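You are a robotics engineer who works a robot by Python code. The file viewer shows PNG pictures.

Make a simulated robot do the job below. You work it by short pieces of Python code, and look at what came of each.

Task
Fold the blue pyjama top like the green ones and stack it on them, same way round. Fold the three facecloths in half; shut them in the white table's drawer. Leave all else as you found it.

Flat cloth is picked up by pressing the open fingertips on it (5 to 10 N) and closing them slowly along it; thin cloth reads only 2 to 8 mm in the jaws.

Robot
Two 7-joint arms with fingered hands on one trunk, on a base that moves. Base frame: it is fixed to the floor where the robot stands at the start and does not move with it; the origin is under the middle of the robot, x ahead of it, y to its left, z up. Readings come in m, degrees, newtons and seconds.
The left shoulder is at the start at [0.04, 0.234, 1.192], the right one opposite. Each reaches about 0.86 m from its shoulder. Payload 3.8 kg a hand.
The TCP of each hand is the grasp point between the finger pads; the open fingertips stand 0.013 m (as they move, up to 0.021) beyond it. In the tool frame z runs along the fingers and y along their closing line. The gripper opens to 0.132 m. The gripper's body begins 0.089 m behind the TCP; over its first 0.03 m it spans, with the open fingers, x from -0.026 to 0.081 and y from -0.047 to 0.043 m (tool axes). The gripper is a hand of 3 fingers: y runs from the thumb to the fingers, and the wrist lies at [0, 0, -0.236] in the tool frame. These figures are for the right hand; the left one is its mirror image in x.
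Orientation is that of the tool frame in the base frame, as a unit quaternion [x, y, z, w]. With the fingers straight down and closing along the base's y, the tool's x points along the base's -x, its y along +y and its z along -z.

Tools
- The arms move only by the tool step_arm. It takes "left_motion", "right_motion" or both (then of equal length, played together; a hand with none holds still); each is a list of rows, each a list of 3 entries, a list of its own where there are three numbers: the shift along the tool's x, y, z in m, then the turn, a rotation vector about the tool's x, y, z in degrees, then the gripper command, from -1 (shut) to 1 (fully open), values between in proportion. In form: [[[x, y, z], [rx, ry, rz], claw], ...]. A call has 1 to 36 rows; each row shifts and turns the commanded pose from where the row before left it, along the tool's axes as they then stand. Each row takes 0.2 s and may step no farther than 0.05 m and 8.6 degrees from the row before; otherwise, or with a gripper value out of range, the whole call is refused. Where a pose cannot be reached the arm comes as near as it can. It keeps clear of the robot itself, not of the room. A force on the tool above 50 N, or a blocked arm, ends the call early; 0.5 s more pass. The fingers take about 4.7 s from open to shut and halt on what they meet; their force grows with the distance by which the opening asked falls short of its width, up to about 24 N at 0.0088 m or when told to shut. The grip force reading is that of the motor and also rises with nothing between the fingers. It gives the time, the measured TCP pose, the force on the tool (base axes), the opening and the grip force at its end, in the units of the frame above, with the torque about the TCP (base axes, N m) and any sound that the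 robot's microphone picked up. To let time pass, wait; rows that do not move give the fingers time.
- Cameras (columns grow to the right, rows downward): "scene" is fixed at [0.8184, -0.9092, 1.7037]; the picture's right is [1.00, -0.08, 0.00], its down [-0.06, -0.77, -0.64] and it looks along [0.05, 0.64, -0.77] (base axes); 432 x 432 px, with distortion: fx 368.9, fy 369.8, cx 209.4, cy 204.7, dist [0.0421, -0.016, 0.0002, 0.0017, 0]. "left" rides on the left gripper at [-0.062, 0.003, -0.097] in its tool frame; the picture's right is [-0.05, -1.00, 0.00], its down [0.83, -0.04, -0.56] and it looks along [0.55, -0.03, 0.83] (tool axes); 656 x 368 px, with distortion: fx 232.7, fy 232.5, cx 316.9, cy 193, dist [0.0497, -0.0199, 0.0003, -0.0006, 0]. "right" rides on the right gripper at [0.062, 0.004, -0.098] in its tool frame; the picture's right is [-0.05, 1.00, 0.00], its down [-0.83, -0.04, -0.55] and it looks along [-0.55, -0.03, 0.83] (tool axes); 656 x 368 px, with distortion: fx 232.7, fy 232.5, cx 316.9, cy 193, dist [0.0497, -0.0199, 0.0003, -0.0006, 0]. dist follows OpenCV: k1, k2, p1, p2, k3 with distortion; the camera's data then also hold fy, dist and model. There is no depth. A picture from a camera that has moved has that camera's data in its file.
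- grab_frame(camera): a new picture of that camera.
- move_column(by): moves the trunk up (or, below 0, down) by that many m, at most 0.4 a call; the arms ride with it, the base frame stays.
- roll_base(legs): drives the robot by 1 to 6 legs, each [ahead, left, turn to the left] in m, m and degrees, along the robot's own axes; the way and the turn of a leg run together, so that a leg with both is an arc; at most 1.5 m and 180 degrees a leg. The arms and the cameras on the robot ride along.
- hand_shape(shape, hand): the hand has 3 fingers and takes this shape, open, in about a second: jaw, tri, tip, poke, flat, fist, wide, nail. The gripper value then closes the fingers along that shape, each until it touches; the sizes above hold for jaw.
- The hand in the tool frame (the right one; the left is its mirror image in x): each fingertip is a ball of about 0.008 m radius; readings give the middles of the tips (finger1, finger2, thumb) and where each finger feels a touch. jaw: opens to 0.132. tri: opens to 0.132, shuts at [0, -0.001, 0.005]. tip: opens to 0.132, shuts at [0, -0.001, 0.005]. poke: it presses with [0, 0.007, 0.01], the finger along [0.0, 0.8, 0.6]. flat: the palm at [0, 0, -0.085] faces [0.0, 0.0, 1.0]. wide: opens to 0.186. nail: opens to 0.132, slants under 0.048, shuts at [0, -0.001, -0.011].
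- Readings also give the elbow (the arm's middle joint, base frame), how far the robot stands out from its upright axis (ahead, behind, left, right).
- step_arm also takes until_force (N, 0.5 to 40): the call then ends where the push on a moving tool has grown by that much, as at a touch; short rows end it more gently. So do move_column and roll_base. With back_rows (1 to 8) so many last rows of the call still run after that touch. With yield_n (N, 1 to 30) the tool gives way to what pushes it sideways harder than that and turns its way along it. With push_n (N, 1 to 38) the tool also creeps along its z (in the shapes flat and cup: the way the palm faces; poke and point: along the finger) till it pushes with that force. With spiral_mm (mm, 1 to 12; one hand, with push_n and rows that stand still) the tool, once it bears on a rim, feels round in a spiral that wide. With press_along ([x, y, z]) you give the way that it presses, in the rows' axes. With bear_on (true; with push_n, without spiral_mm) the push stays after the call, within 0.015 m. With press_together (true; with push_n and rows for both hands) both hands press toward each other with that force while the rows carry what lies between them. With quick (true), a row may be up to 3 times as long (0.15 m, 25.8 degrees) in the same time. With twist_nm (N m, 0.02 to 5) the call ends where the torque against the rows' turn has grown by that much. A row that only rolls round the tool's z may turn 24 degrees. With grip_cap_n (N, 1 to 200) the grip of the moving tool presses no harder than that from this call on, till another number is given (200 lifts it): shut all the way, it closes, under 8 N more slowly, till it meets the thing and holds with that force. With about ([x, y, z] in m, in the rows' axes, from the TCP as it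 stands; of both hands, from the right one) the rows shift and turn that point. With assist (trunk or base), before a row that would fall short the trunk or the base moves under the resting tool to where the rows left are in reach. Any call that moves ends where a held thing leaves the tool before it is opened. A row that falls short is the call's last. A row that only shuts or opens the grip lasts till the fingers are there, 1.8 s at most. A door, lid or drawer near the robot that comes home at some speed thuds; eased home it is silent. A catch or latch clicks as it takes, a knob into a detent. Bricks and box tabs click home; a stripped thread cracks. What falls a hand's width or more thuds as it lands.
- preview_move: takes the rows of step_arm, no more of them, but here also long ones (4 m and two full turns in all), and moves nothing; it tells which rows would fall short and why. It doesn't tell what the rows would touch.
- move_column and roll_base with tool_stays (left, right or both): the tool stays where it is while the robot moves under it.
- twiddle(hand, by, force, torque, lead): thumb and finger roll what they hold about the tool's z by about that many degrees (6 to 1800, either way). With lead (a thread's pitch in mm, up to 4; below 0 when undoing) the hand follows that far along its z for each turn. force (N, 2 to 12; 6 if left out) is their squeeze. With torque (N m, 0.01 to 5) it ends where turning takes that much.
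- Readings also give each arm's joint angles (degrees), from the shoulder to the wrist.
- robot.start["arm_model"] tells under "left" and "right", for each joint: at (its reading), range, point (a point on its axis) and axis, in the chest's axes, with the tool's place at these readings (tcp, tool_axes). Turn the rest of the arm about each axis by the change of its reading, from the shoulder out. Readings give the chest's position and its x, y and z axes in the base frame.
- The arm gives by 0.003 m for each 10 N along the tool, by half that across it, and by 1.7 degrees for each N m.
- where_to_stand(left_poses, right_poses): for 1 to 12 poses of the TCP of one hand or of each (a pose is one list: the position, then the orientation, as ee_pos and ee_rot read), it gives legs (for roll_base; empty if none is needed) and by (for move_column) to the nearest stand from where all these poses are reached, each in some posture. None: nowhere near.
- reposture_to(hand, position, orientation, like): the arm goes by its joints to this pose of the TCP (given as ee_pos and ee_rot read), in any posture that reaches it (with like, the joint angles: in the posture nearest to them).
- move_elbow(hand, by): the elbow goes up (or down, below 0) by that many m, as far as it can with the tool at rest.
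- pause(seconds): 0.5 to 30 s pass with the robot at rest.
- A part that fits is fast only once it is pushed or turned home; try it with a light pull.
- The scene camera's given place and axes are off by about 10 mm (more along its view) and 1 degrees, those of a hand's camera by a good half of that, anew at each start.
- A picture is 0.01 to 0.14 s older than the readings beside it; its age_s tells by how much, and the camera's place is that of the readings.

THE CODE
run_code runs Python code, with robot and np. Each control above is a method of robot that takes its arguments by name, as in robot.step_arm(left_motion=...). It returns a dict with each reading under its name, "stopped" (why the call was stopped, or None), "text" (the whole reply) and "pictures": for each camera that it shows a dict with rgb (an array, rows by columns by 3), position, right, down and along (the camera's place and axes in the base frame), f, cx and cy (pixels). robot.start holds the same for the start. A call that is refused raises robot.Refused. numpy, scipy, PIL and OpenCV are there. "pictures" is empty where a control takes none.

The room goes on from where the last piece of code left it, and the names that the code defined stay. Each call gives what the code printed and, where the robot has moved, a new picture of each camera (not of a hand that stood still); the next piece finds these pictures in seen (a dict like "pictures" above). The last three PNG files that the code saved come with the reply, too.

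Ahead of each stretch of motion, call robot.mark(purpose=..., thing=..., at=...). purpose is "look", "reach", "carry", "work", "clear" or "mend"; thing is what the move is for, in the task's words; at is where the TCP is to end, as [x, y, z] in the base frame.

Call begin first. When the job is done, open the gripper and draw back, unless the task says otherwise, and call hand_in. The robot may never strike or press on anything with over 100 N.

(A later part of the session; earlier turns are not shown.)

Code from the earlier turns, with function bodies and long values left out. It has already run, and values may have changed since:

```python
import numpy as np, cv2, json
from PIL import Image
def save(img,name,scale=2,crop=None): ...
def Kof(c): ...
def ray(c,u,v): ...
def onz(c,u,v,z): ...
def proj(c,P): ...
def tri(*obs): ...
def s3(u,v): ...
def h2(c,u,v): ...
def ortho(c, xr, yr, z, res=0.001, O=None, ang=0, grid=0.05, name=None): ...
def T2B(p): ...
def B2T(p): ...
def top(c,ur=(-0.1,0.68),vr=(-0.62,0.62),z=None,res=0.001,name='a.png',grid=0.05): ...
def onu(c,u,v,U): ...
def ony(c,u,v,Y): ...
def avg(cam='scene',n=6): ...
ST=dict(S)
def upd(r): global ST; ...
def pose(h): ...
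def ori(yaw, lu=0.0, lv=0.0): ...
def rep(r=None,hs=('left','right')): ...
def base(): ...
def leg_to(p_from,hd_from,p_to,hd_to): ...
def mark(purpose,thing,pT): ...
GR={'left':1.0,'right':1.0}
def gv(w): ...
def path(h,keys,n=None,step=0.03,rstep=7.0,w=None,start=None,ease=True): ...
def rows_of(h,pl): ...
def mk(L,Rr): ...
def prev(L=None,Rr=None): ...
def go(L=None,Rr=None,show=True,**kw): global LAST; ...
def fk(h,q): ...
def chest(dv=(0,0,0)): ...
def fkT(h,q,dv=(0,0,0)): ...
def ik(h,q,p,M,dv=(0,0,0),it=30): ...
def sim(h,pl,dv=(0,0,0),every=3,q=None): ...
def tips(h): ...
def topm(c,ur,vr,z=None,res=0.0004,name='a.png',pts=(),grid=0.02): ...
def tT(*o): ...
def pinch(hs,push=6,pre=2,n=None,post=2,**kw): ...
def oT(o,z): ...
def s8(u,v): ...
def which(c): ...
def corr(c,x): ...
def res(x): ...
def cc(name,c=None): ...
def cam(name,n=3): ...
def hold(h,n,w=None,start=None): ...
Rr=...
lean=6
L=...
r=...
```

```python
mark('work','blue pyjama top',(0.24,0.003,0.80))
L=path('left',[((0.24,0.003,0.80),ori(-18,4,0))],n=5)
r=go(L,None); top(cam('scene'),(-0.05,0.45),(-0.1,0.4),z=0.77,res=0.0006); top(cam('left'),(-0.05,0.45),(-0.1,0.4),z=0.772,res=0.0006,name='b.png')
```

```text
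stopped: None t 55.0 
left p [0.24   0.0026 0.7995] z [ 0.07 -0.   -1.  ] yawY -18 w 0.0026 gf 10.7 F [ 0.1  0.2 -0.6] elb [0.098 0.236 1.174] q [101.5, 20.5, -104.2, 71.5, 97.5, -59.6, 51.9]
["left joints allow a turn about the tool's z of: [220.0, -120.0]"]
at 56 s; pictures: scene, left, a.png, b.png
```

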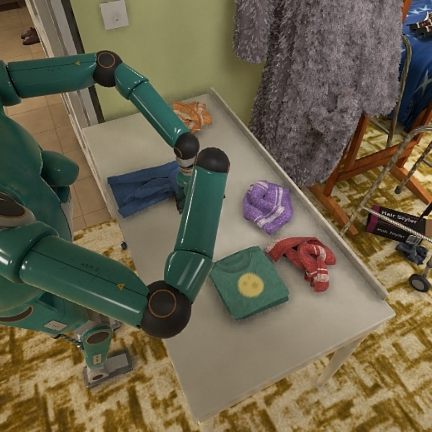

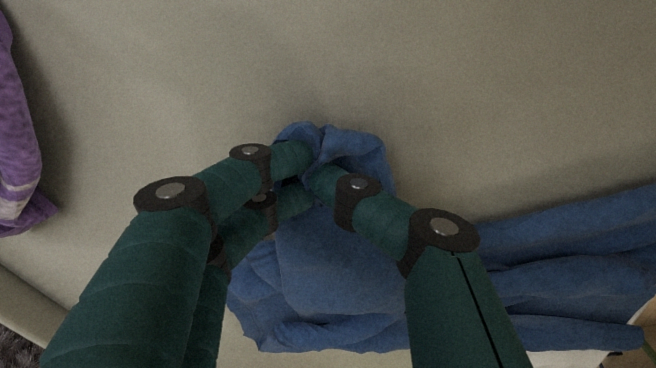

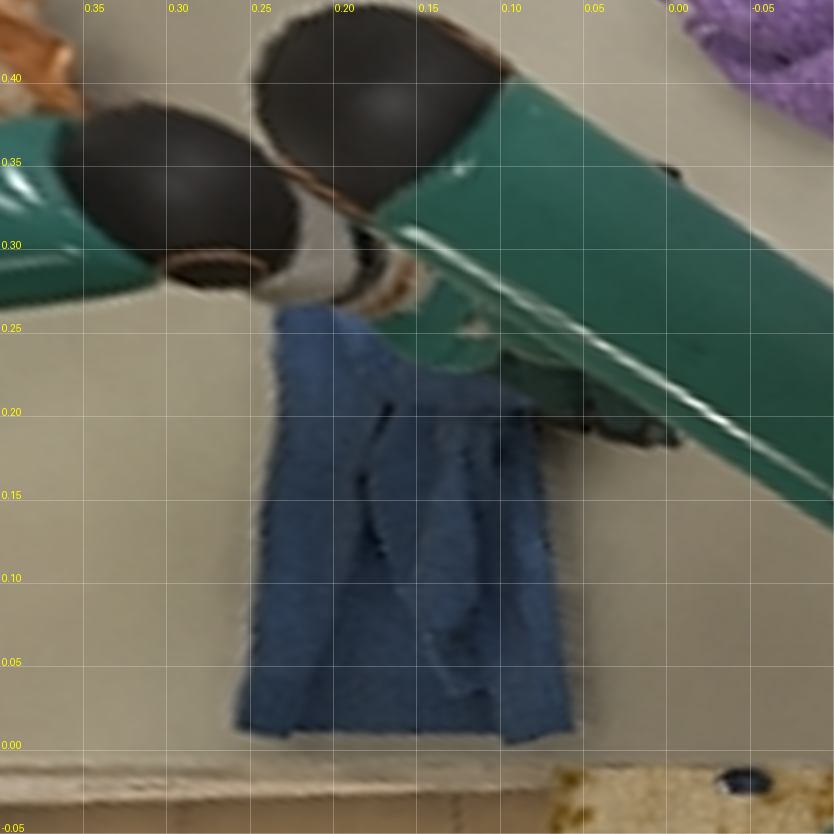

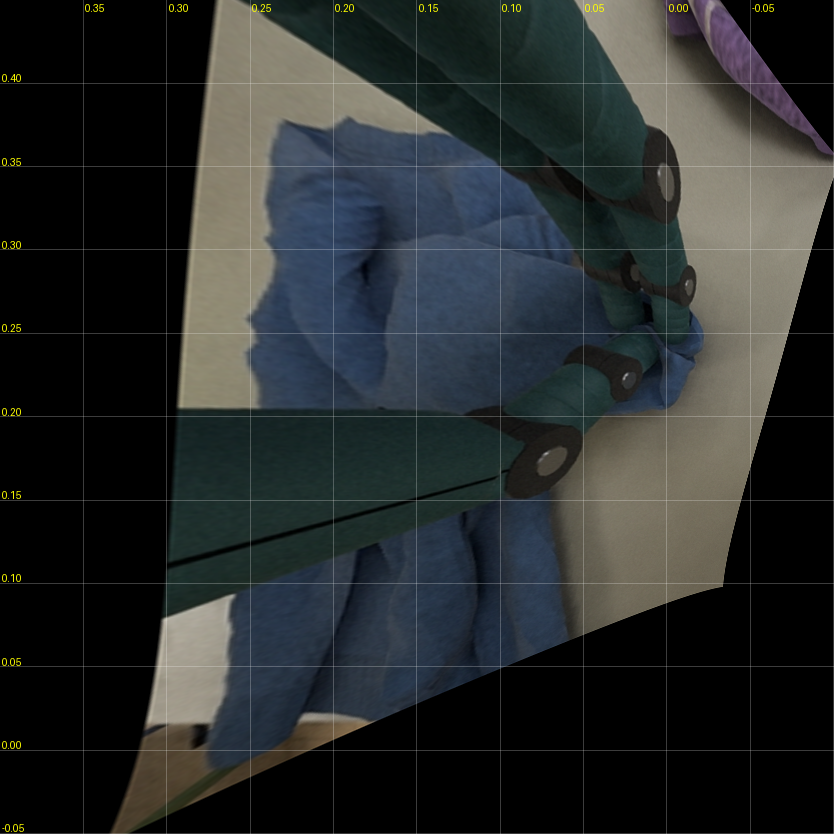

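```python
mark('work','blue pyjama top',(0.058,0.185,0.795))
L=path('left',[((0.22,0.04,0.835),ori(-5,3,0)),((0.165,0.12,0.865),ori(32,2,0)),((0.1,0.172,0.84),ori(66)),((0.058,0.185,0.795),ori(82))],step=0.021)
sim('left',L,every=8); r=prev(L,None)
if 'every row' in r['text']: r=go(L,None); top(cam('scene'),(-0.05,0.45),(-0.1,0.4),z=0.77,res=0.0006); top(cam('right'),(-0.05,0.45),(-0.1,0.4),z=0.772,res=0.0006,name='b.png')
```

```text
0 [0.24 0.01 0.81] err 0.000 elb [0.1  0.24 1.18] wr [0.22 0.01 1.04] [ 102.   22. -104.   74.   98.  -60.   54.]
8 [0.17 0.12 0.86] err 0.000 elb [0.07 0.36 1.26] wr [0.16 0.12 1.1 ] [ 111.   46. -110.  107.   95.  -56.  110.]
16 [0.06 0.18 0.8 ] err 0.007 elb [0.04 0.44 1.2 ] wr [0.06 0.18 1.04] [  95.   58. -107.  127.   72.  -60.  170.]
17 [0.06 0.19 0.8 ] err 0.007 elb [0.03 0.46 1.15] wr [0.06 0.19 1.03] [ 83.  59. -95. 127.  69. -68. 170.]
preview: every row is in reach
left fingertips at the last pose, as now bent (base frame): [[0.6, -0.009, 0.792], [0.577, -0.015, 0.792], [0.592, -0.027, 0.793]]
stopped: None t 60.2 
left p [0.0585 0.1853 0.796 ] z [-0.    0.01 -1.  ] yawY 82 w 0.0023 gf 10.5 F [ 0.1 -0.5 -0.2] elb [0.033 0.453 1.16 ] q [85.0, 58.5, -97.2, 127.1, 69.6, -66.9, 172.0]
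["left joints allow a turn about the tool's z of: [360.0, 0.0]"]
at 60 s; pictures: scene, left, a.png, b.png
```

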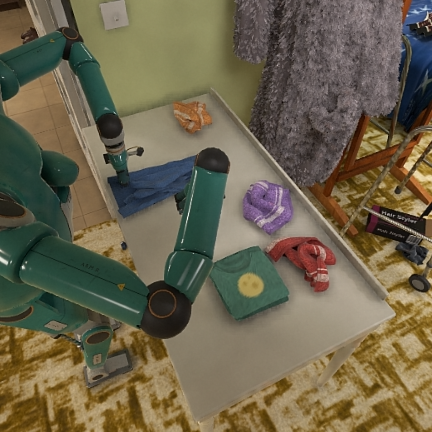

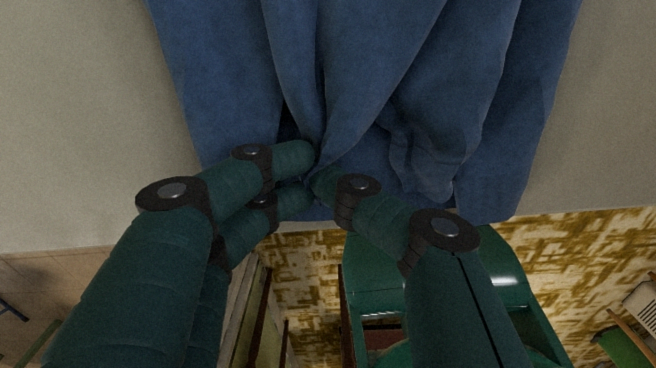

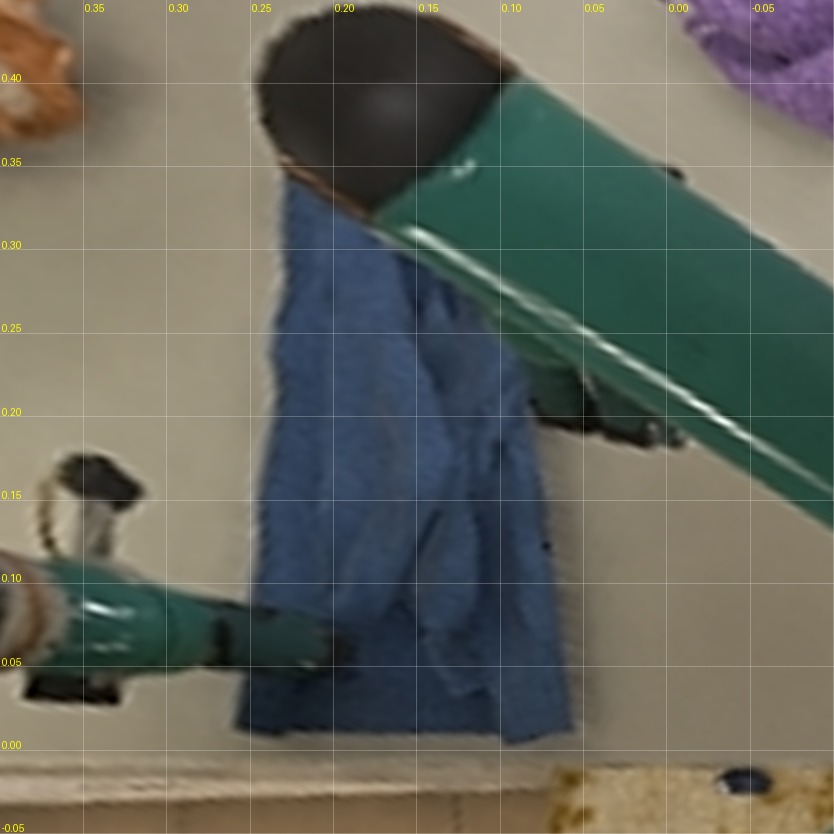

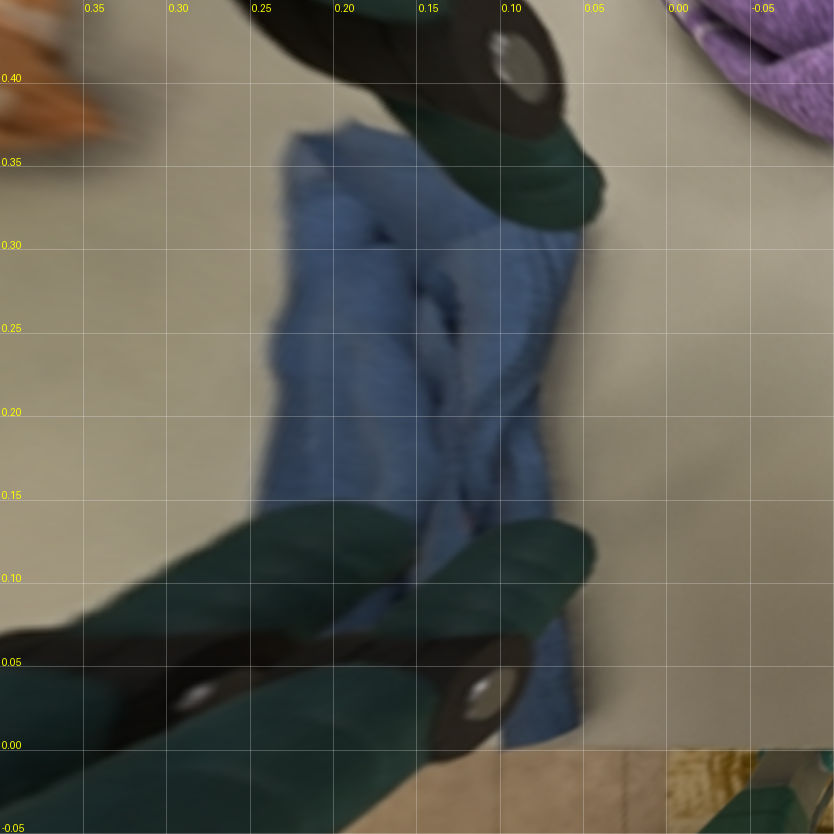

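```python
mark('reach','blue pyjama top',(0.076,0.157,0.80))
L=hold('left',4,0.132)
L+=path('left',[((0.058,0.185,0.825),ori(75)),((0.068,0.172,0.85),ori(20)),((0.076,0.16,0.85),ori(-45)),((0.076,0.157,0.81),ori(-90))],n=24,start=L[-1],ease=False)
sim('left',L,every=8); r=prev(L,None)
if 'every row' in r['text']: 
    r=go(L,None); topm(cam('left'),(-0.03,0.40),(0.0,0.32),0.772,0.0005,'a.png',tips('left'),0.05); top(cam('scene'),(-0.05,0.45),(-0.1,0.4),z=0.77,res=0.0006,name='b.png')
```

```text
0 [0.06 0.19 0.8 ] err 0.003 elb [0.03 0.46 1.15] wr [0.06 0.18 1.03] [ 81.  59. -93. 127.  69. -70. 170.]
8 [0.06 0.18 0.85] err 0.000 elb [0.03 0.46 1.18] wr [0.06 0.18 1.08] [ 87.  61. -90. 130.  76. -72. 135.]
16 [0.07 0.17 0.85] err 0.000 elb [0.04 0.44 1.19] wr [0.07 0.17 1.09] [ 92.  59. -93. 128.  79. -70.  78.]
24 [0.08 0.16 0.84] err 0.000 elb [0.05 0.43 1.2 ] wr [0.08 0.16 1.07] [ 94.  56. -98. 126.  78. -67.  22.]
27 [0.08 0.16 0.81] err 0.000 elb [0.05 0.42 1.18] wr [0.08 0.16 1.05] [  93.   54. -101.  124.   75.  -64.    2.]
preview: every row is in reach
left fingertips at the last pose, as now bent (base frame): [[0.609, -0.053, 0.806], [0.631, -0.044, 0.805], [0.615, -0.035, 0.807]]
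stopped: None t 67.0 
left p [0.0764 0.1578 0.8098] z [ 0.  0. -1.] yawY -90 w 0.1314 gf 0.1 F [ 0.5 -0.2  0. ] elb [0.059 0.41  1.205] q [97.4, 52.7, -106.7, 123.3, 76.2, -59.2, 2.9]
["left joints allow a turn about the tool's z of: [180.0, -170.0]"]
at 67 s; pictures: scene, left, a.png, b.png
```

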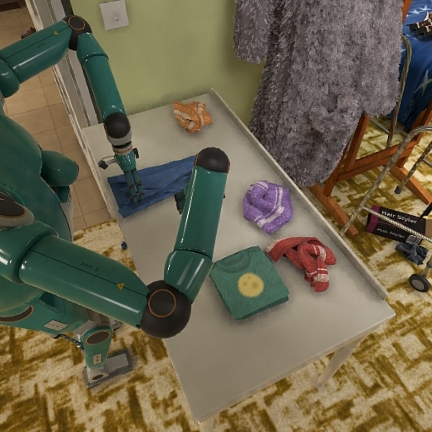

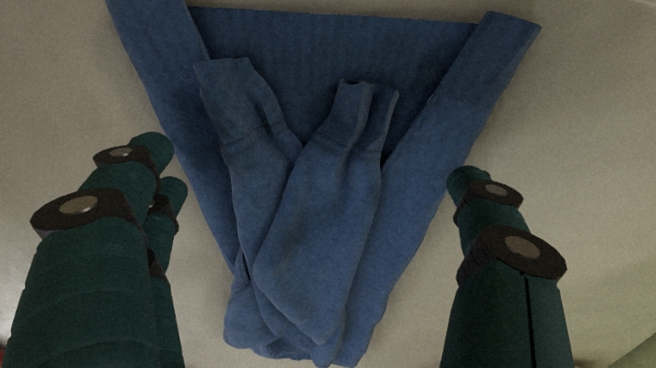

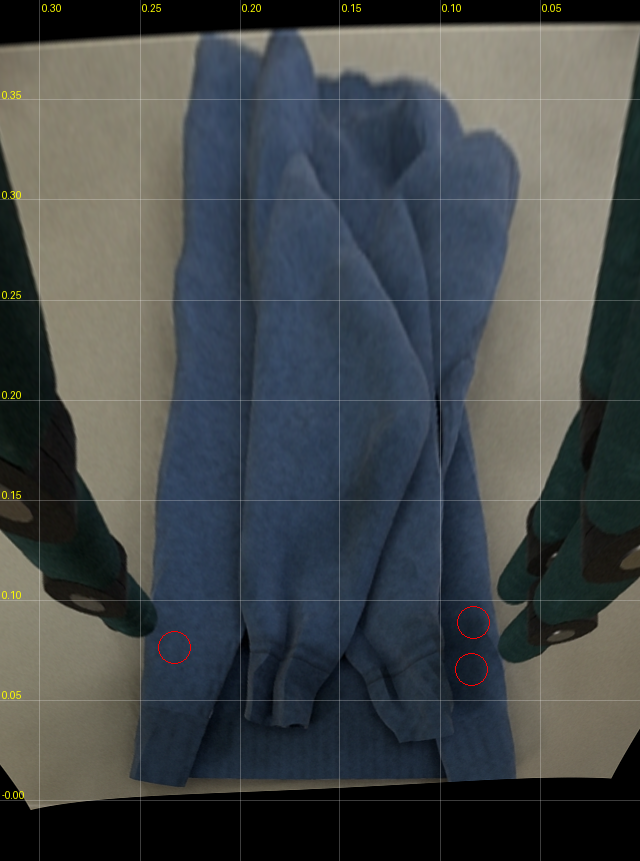

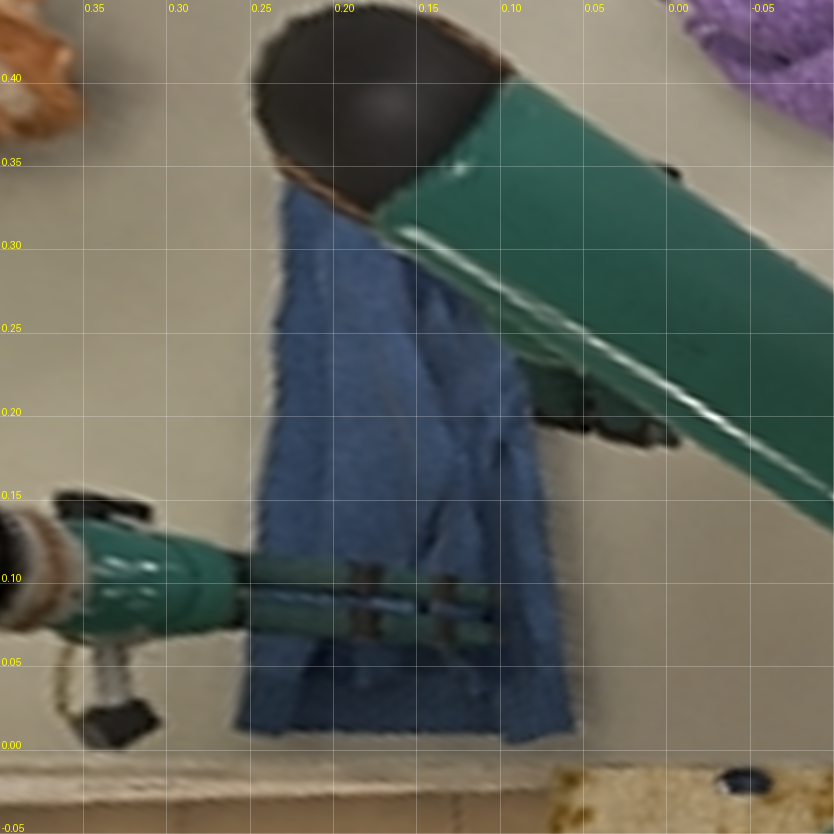

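```python
mark('work','blue pyjama top',(0.026,0.158,0.778))
L=path('left',[((0.076,0.158,0.768),ori(-90))],n=9,ease=False)
r=go(L,None,until_force=3)
p,M=pose('left')
L=hold('left',1)+path('left',[(p+(-0.05,0,0),M)],n=7)
r=go(L,None,push_n=4)
top(cam('scene'),(-0.1,0.45),(-0.1,0.4),z=0.77,res=0.0006,name='b.png')
```

```text
stopped: stopped in row 9 (left hand): the force on the tool changed by as much as was asked; the commanded pose now lies on the row's line, as far along as the tool got t 69.3 
left p [0.0761 0.1575 0.7777] z [ 0. -0. -1.] yawY -90 w 0.1311 gf 0.1 F [-0.2 -0.5  1.3] elb [0.063 0.406 1.18 ] q [93.5, 50.4, -107.8, 120.3, 72.0, -57.8, 3.8]
["left joints allow a turn about the tool's z of: [190.0, -180.0]", "stopped in row 9 (left hand): the force on the tool changed by as much as was asked; the commanded pose now lies on the row's line, as far along as the tool got"]
stopped: None t 71.4 
left p [0.027  0.1571 0.7766] z [ 0. -0. -1.] yawY -90 w 0.1311 gf 0.1 F [ 1.3 -0.7  2.6] elb [0.06  0.41  1.169] q [91.2, 50.6, -108.4, 129.2, 64.1, -60.7, 14.1]
["left joints allow a turn about the tool's z of: [220.0, -190.0]"]
at 72 s; pictures: scene, left, b.png
```

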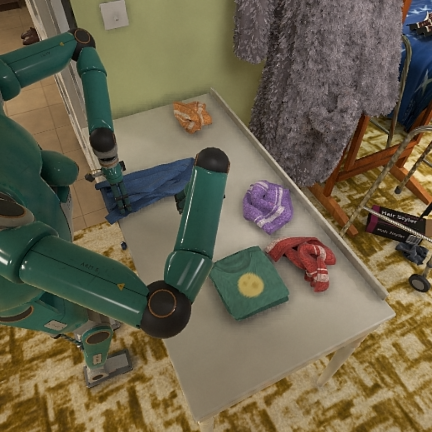

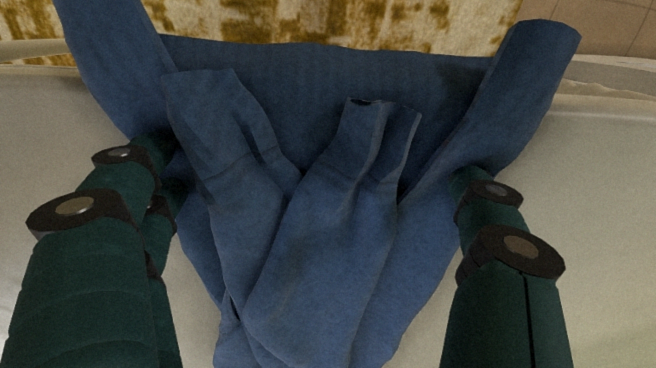

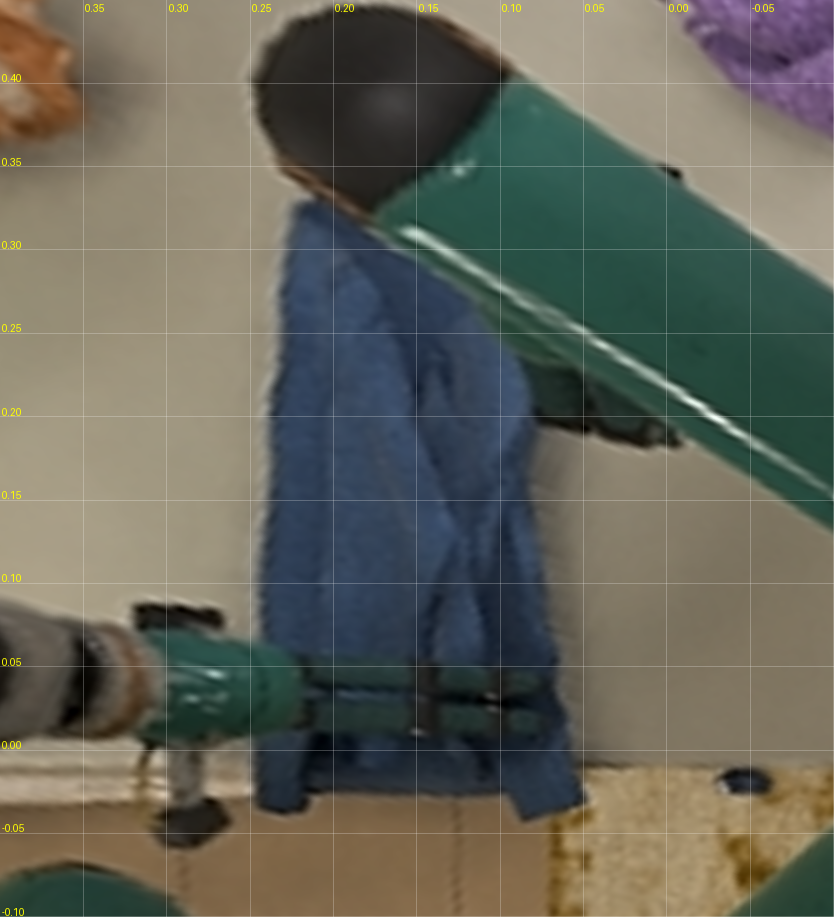

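```python
mark('reach','blue pyjama top',(0.30,0.212,0.84))
L=path('left',[((0.03,0.157,0.83),ori(-92)),((0.15,0.2,0.9),ori(-135,3,-5)),((0.30,0.215,0.84),ori(-180,6,-7))],n=20,w=0.04)
Rr=hold('right',6)+path('right',[((0.27,-0.01,0.92),ori(178,6,16)),((0.30,0.09,0.84),ori(180,6,12))],n=14,w=0.04)
sim('left',L,every=10);sim('right',Rr,every=10); r=prev(L,Rr)
if 'every row' in r['text']: 
    r=go(L,Rr); tp=np.vstack([tips('left'),tips('right')])
    a=topm(cam('left'),(0.15,0.40),(0.02,0.30),0.77,0.0004,None,tp); b=topm(cam('right'),(0.15,0.40),(0.02,0.30),0.77,0.0004,None,tp)
    Image.fromarray(np.hstack([np.array(a),np.array(b)])).save('a.png')
```

```text
0 [0.03 0.16 0.79] err 0.000 elb [0.06 0.41 1.18] wr [0.03 0.16 1.02] [  93.   51. -108.  130.   66.  -61.   14.]
10 [0.15 0.2  0.9 ] err 0.000 elb [0.01 0.46 1.26] wr [0.14 0.22 1.14] [ 106.   67. -104.  118.   93.  -58.  -66.]
19 [0.3  0.22 0.84] err 0.000 elb [0.06 0.41 1.2 ] wr [0.28 0.24 1.07] [  95.   52.  -99.   80.  101.  -56. -137.]
0 [ 0.19 -0.15  0.96] err 0.000 elb [-0.01 -0.45  1.12] wr [ 0.19 -0.24  1.18] [  64.   65.  -41.  108.   96.  -84. -116.]
10 [ 0.24 -0.06  0.94] err 0.000 elb [ 0.05 -0.37  1.11] wr [ 0.23 -0.14  1.17] [  74.   49.  -50.   96.   84.  -85. -116.]
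19 [0.3  0.09 0.84] err 0.000 elb [ 0.09 -0.19  1.09] wr [0.28 0.04 1.07] [  83.   17.  -62.   59.   71.  -76. -124.]
preview: every row is in reach
left fingertips at the last pose, as now bent (base frame): [[0.734, 0.076, 0.824], [0.743, 0.054, 0.827], [0.876, 0.118, 0.841]]
right fingertips at the last pose, as now bent (base frame): [[0.824, -0.045, 0.829], [0.816, -0.024, 0.834], [0.882, -0.012, 0.84]]
stopped: None t 76.0 
left p [0.2995 0.2143 0.8379] z [ 0.1  -0.12 -0.99] yawY -180 w 0.0394 gf 0.2 F [ 0.  -0.2  0.2] elb [0.061 0.411 1.193] q [94.8, 52.4, -98.4, 79.9, 100.5, -56.1, -136.7]
right p [0.3    0.0897 0.8404] z [ 0.11  0.21 -0.97] yawY 179 w 0.0394 gf 0.1 F [-0.2  0.3  0.1] elb [ 0.089 -0.194  1.083] q [82.8, 17.0, -61.7, 59.7, 70.4, -76.0, -123.2]
["left joints allow a turn about the tool's z of: [30.0, -330.0]", "right joints allow a turn about the tool's z of: [330.0, -50.0]"]
at 76 s; pictures: scene, right, left, a.png
```

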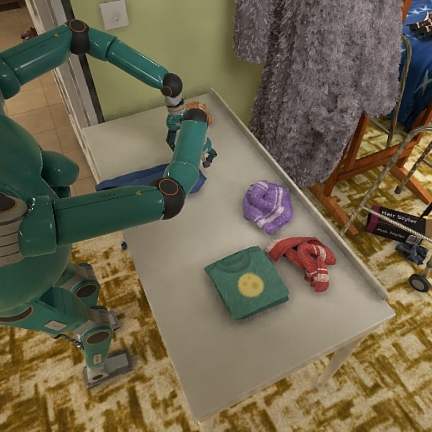

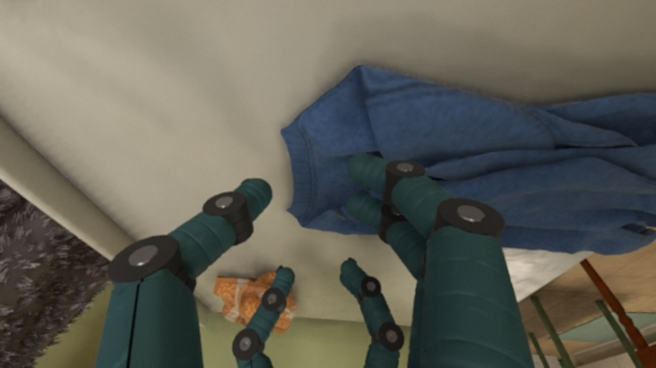

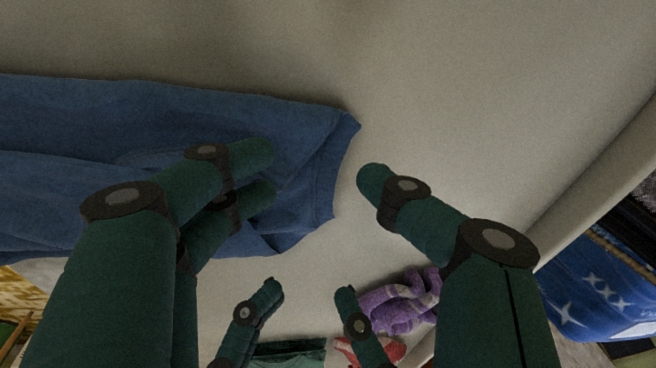

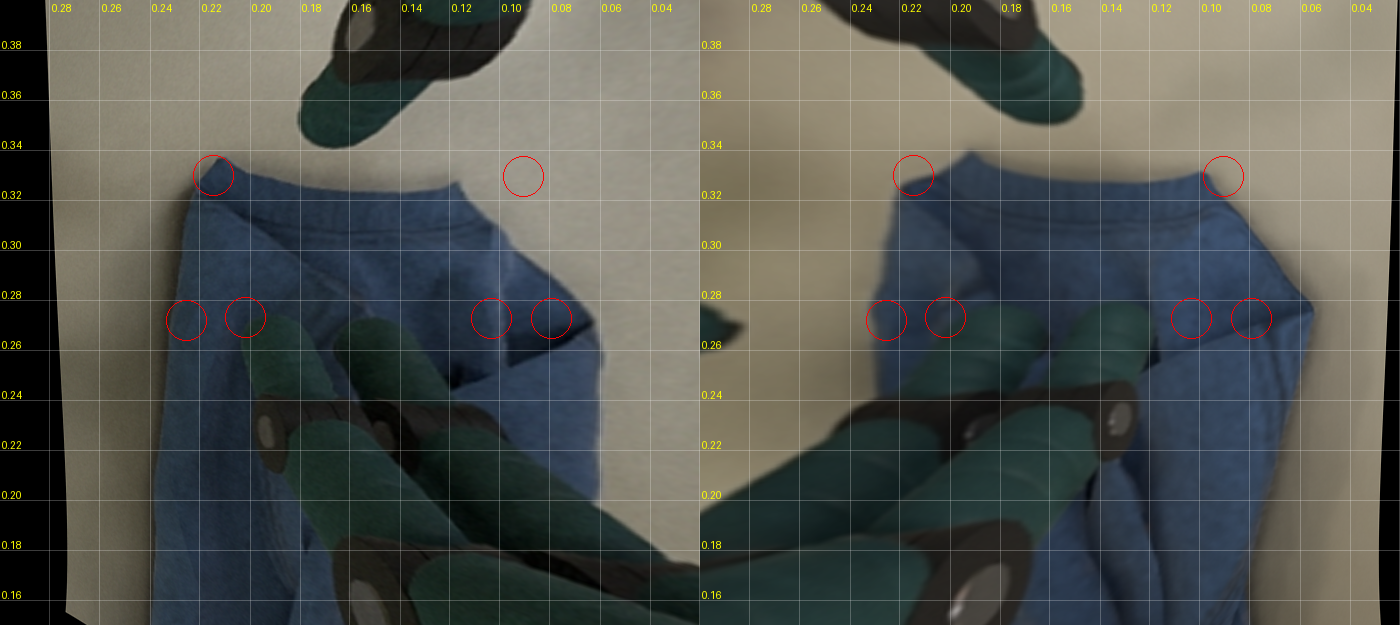

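```python
L=path('left',[((0.318,0.207,0.80),ori(-180,-3,-5)),((0.32,0.207,0.778),ori(-180,-3,-5))],n=6,w=0.032)
Rr=path('right',[((0.303,0.098,0.80),ori(176,-3,9)),((0.305,0.098,0.778),ori(176,-3,9))],n=6,w=0.032)
sim('left',L,every=10);sim('right',Rr,every=10); r=prev(L,Rr)
```

```text
0 [0.3  0.21 0.83] err 0.000 elb [0.06 0.4  1.19] wr [0.28 0.24 1.07] [  94.   51.  -98.   77.  102.  -57. -139.]
5 [0.32 0.21 0.78] err 0.000 elb [0.08 0.34 1.13] wr [0.33 0.23 1.01] [  89.   37.  -97.   52.  109.  -65. -152.]
0 [0.3  0.09 0.84] err 0.000 elb [ 0.09 -0.19  1.08] wr [0.28 0.04 1.07] [  83.   16.  -62.   57.   71.  -76. -124.]
5 [0.3  0.1  0.78] err 0.003 elb [ 0.06 -0.07  1.09] wr [0.31 0.06 1.01] [  89.   -4.  -60.   11.   79.  -73. -146.]
preview: right hand would fall short: row 5 (row 5: the arm is stretched; short by 0.009 m and 0.0 degrees; the last pose is in reach with the trunk moved by -0.1 m; with assist the robot looks for a place from which the rows are in reach)
left fingertips at the last pose, as now bent (base frame): [[0.797, 0.092, 0.773], [0.806, 0.07, 0.775], [0.855, 0.101, 0.772]]
right fingertips at the last pose, as now bent (base frame): [[0.828, -0.034, 0.773], [0.821, -0.011, 0.776], [0.879, -0.006, 0.772]]
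at 76 s; pictures: scene
```

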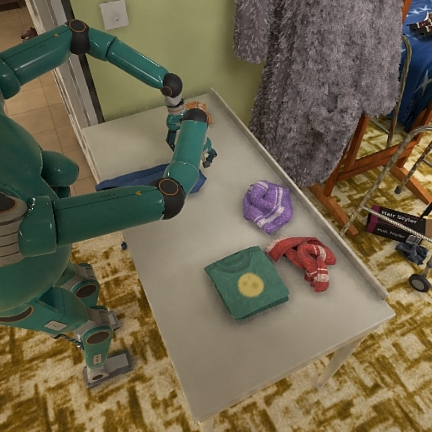

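```python
mark('reach','blue pyjama top',(0.32,0.207,0.778))
r=upd(robot.move_column(by=-0.04)); rep(r); print(chest(),ST['trunk travel left (down, up)'],ST['stands out'])
L=path('left',[((0.32,0.207,0.782),ori(-180,-3,-5))],n=3,w=0.032)
Rr=path('right',[((0.305,0.098,0.782),ori(176,-3,9))],n=3,w=0.032)
sim('left',L,every=10);sim('right',Rr,every=10); r=prev(L,Rr)
```

```text
stopped: None t 77.1 
left p [0.3    0.2145 0.7988] z [ 0.1  -0.12 -0.99] yawY -180 w 0.0394 gf 0.1 F [0.  0.  0.2] elb [0.056 0.444 1.056] q [78.9, 54.9, -60.1, 88.0, 77.4, -77.7, -132.4]
right p [0.3007 0.09   0.802 ] z [ 0.1   0.21 -0.97] yawY 179 w 0.0394 gf 0.0 F [-0.1  0.8 -0.6] elb [ 0.104 -0.203  1.005] q [83.8, 18.8, -51.3, 69.2, 60.2, -84.5, -120.3]
(array([-0.2399,  0.0219,  1.1301]), array([[ 0.9413, -0.0124,  0.3374],
       [ 0.0116,  0.9999,  0.0041],
       [-0.3375,  0.    ,  0.9413]])) [-0.427, 0.055] [0.63, 0.28, 0.49, 0.31]
0 [0.31 0.21 0.79] err 0.000 elb [0.07 0.43 1.05] wr [0.3  0.24 1.03] [  80.   52.  -61.   82.   79.  -80. -135.]
2 [0.32 0.21 0.78] err 0.000 elb [0.08 0.39 1.05] wr [0.33 0.23 1.02] [  84.   45.  -62.   69.   82.  -84. -141.]
0 [0.3  0.09 0.8 ] err 0.000 elb [ 0.11 -0.19  1.01] wr [0.29 0.05 1.03] [  85.   16.  -51.   63.   62.  -85. -122.]
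2 [0.3  0.1  0.78] err 0.000 elb [ 0.1  -0.15  1.02] wr [0.32 0.06 1.02] [  89.   10.  -51.   47.   65.  -87. -127.]
preview: every row is in reach
left fingertips at the last pose, as now bent (base frame): [[0.797, 0.092, 0.776], [0.806, 0.07, 0.778], [0.855, 0.101, 0.775]]
right fingertips at the last pose, as now bent (base frame): [[0.828, -0.034, 0.775], [0.821, -0.012, 0.779], [0.879, -0.006, 0.774]]
at 77 s; pictures: scene, right, left
```

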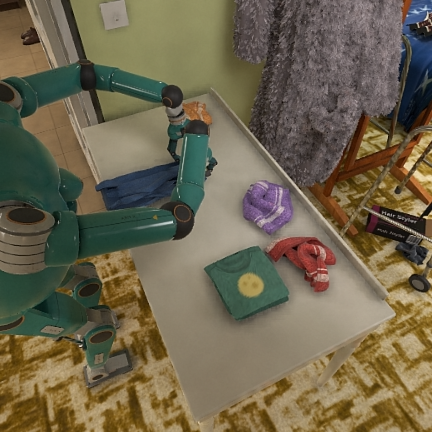

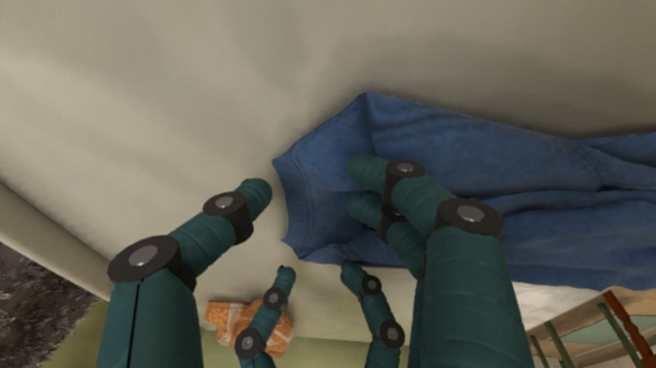

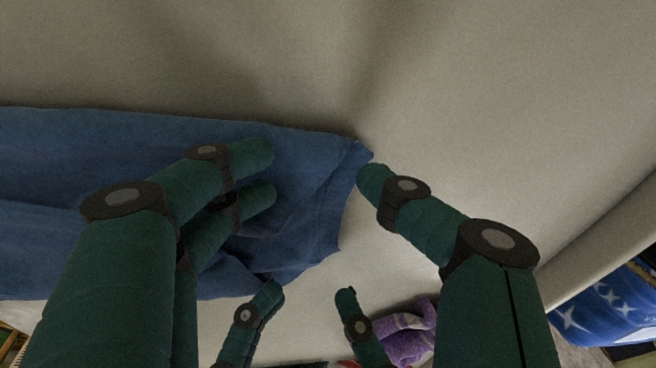

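```python
L=path('left',[((0.319,0.207,0.79),ori(-180,-3,-5)),((0.319,0.207,0.7775),None)],n=5,w=0.032)
Rr=path('right',[((0.304,0.099,0.79),ori(176,-3,9)),((0.305,0.099,0.777),None)],n=5,w=0.032)
r=go(L,Rr)
def pinch2(hs,shift={},push=6,pre=2,n=None,post=1,**kw):
    pl={}
    n=n or int(np.ceil(max(ST[h+'_width'] for h in hs)/0.005))
    for h in hs:
        p,M=pose(h); g0=GR[h]; d=np.array(shift.get(h,(0,0,0)),float)
        pl[h]=[(p,M,g0)]*pre+[(p+d*(i+1)/n,M,g0+(-1-g0)*(i+1)/n) for i in range(n)]+[(p+d,M,-1)]*post
    if push: kw['push_n']=push
    return go(pl.get('left'),pl.get('right'),**kw)
r=pinch2(['left','right'],{'left':(-0.013,0,0),'right':(-0.013,0,0)},pre=3,post=3)
print(ST['left_fingertips'],ST['right_fingertips'])
```

```text
stopped: None t 78.7 
left p [0.3189 0.2067 0.7783] z [-0.05 -0.09 -1.  ] yawY 180 w 0.0316 gf 0.0 F [-0.3  0.1  2.9] elb [0.084 0.393 1.049] q [83.1, 45.3, -62.2, 69.4, 81.5, -83.5, -141.2]
right p [0.3045 0.0997 0.7755] z [-0.05  0.16 -0.99] yawY 177 w 0.0313 gf 0.1 F [-0.   0.4  1.6] elb [ 0.103 -0.146  1.021] q [88.9, 9.8, -50.9, 46.3, 64.9, -85.8, -127.5]
["left joints allow a turn about the tool's z of: [30.0, -320.0]", "right joints allow a turn about the tool's z of: [320.0, -40.0]"]
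stopped: None t 81.9 
left p [0.307  0.2061 0.7747] z [-0.04 -0.09 -1.  ] yawY 180 w 0.0035 gf 24.2 F [ 1.6 -0.3  7. ] elb [0.078 0.402 1.046] q [81.6, 46.8, -62.0, 73.7, 80.8, -82.9, -138.8]
right p [0.2916 0.1007 0.7725] z [-0.05  0.15 -0.99] yawY 177 w 0.0067 gf 24.2 F [1.7 0.9 6.9] elb [ 0.101 -0.156  1.012] q [87.0, 11.1, -51.2, 51.8, 64.2, -86.6, -124.3]
["left joints allow a turn about the tool's z of: [30.0, -330.0]", "right joints allow a turn about the tool's z of: [330.0, -50.0]"]
[[-0.0121, 0.0047, 0.002], [0.0117, 0.0022, 0.0024], [0.0001, -0.0009, -0.0014]] [[0.012, 0.0073, 0.0025], [-0.0121, 0.0057, 0.0033], [-0.0001, -0.0051, -0.0003]]
at 82 s; pictures: scene, right, left
```

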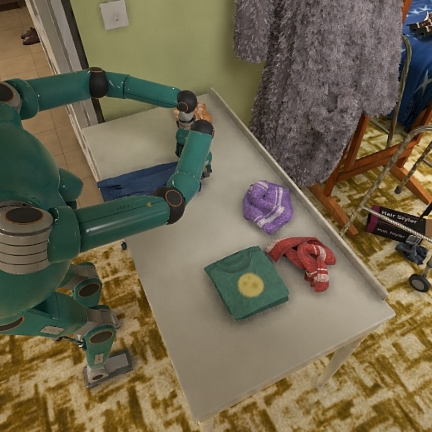

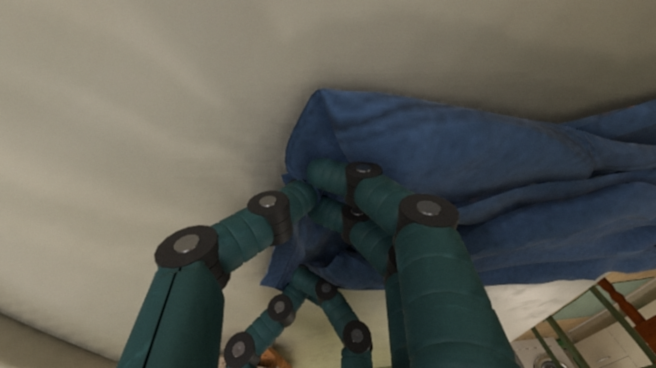

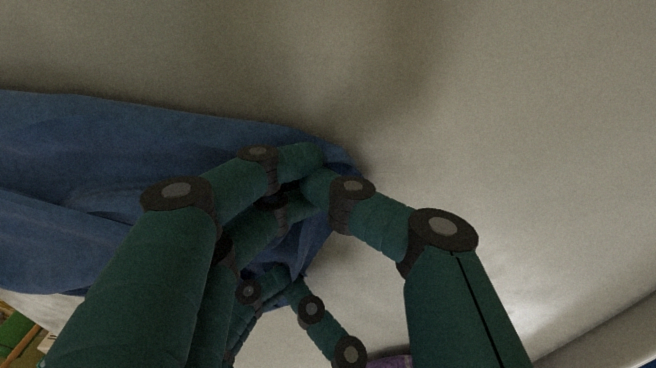

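```python
def zoom2(name='a.png',box=(180,70,470,310),s=2.4):
    ims=[np.array(Image.fromarray(avg(k,3)['rgb']).crop(box).resize((int((box[2]-box[0])*s),int((box[3]-box[1])*s)),Image.LANCZOS)) for k in('left','right')]
    im=np.hstack(ims).astype(float); im=(255*(im/255)**0.7).astype(np.uint8); Image.fromarray(im).save(name)
zoom2('a.png')
mark('work','blue pyjama top',(0.285,0.206,0.815))
L=path('left',[((0.30,0.206,0.795),None),((0.287,0.206,0.815),ori(-180,2,-5))],n=5)
Rr=path('right',[((0.285,0.1,0.793),None),((0.272,0.1,0.815),ori(177,2,9))],n=5)
r=go(L,Rr); zoom2('b.png')
```

```text
stopped: None t 83.4 
left p [0.2853 0.2057 0.8125] z [ 0.02 -0.09 -1.  ] yawY -180 w 0.0 gf 24.3 F [ 0.1  0.1 -0.3] elb [0.065 0.433 1.061] q [81.2, 53.3, -59.9, 87.6, 80.0, -84.0, -130.6]
right p [0.2719 0.099  0.8127] z [ 0.04  0.16 -0.99] yawY 177 w 0.0064 gf 24.0 F [0.3 0.4 0.2] elb [ 0.105 -0.189  1.009] q [85.1, 16.7, -51.0, 70.4, 61.7, -91.0, -113.8]
["left joints allow a turn about the tool's z of: [40.0, -320.0]", "right joints allow a turn about the tool's z of: [320.0, -60.0]"]
at 84 s; pictures: scene, right, left, a.png, b.png
```

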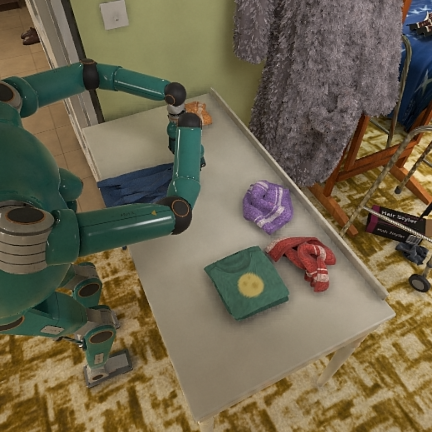

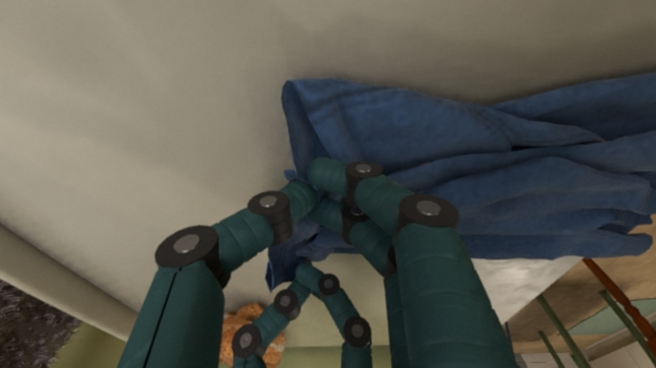

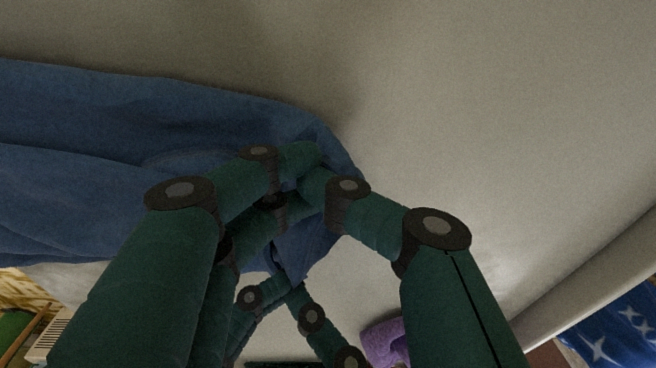

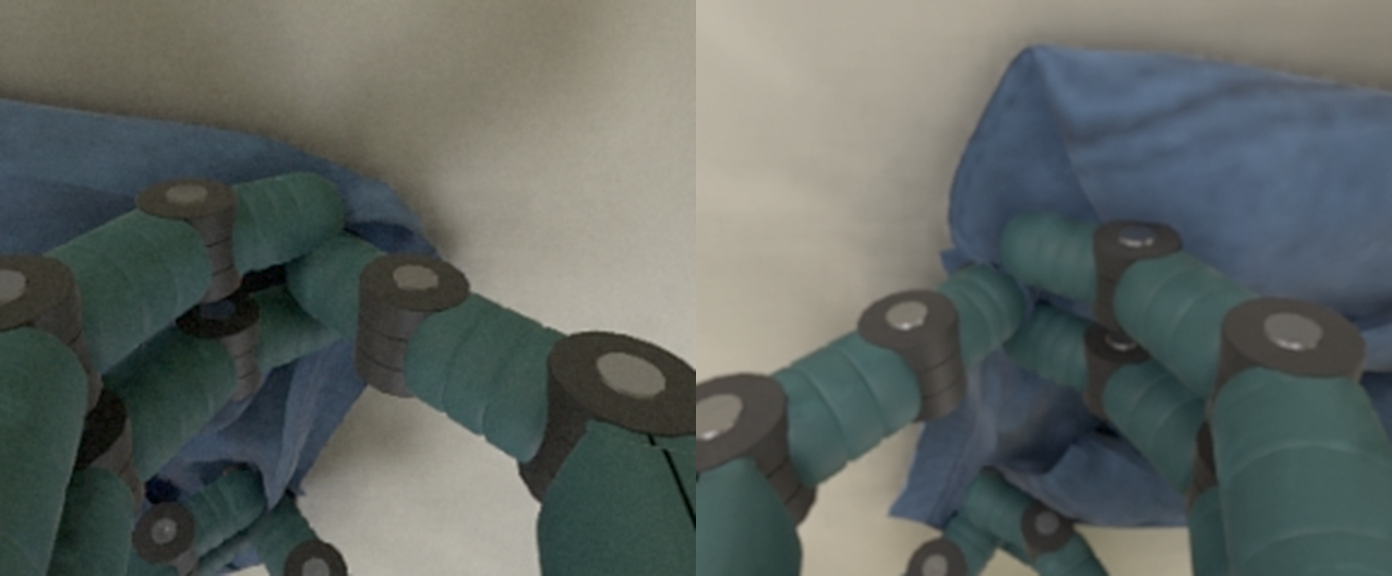

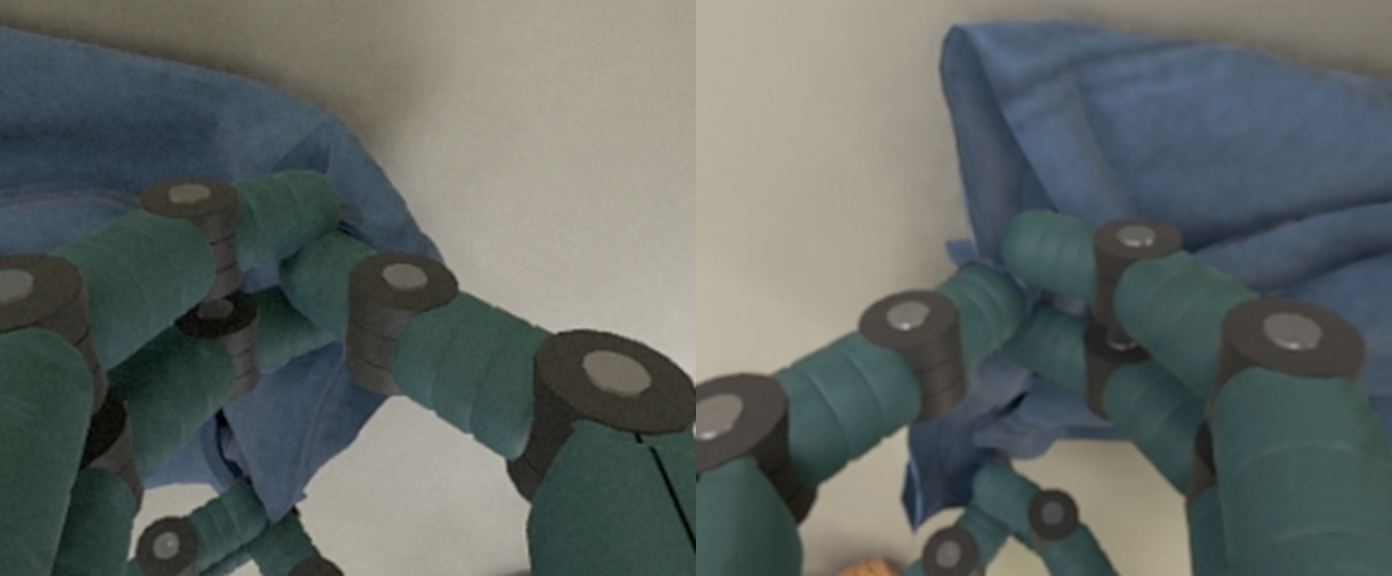

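```python
mark('work','blue pyjama top',(0.045,0.206,0.87))
L=path('left',[((0.268,0.206,0.845),ori(-180,12,-6)),((0.243,0.206,0.87),ori(-180,24,-7))],n=6)
Rr=path('right',[((0.255,0.1,0.845),ori(178,12,9)),((0.232,0.1,0.866),ori(180,24,9))],n=6)
r=go(L,Rr); zoom2('a.png')
```

```text
stopped: None t 85.1 
left p [0.2426 0.2063 0.8696] z [ 0.41 -0.12 -0.9 ] yawY -179 w 0.0 gf 24.0 F [-0.8 -0.4  0.5] elb [0.01  0.501 1.083] q [74.3, 68.4, -55.5, 122.5, 60.7, -75.5, -109.2]
right p [0.2315 0.0999 0.8654] z [ 0.4   0.15 -0.9 ] yawY 178 w 0.0061 gf 23.8 F [-0.5 -0.  -0.5] elb [ 0.105 -0.225  1.008] q [83.6, 23.0, -57.3, 102.3, 44.7, -95.4, -95.4]
["left joints allow a turn about the tool's z of: [70.0, -310.0]", "right joints allow a turn about the tool's z of: [210.0, -100.0]"]
at 85 s; pictures: scene, right, left, a.png
```

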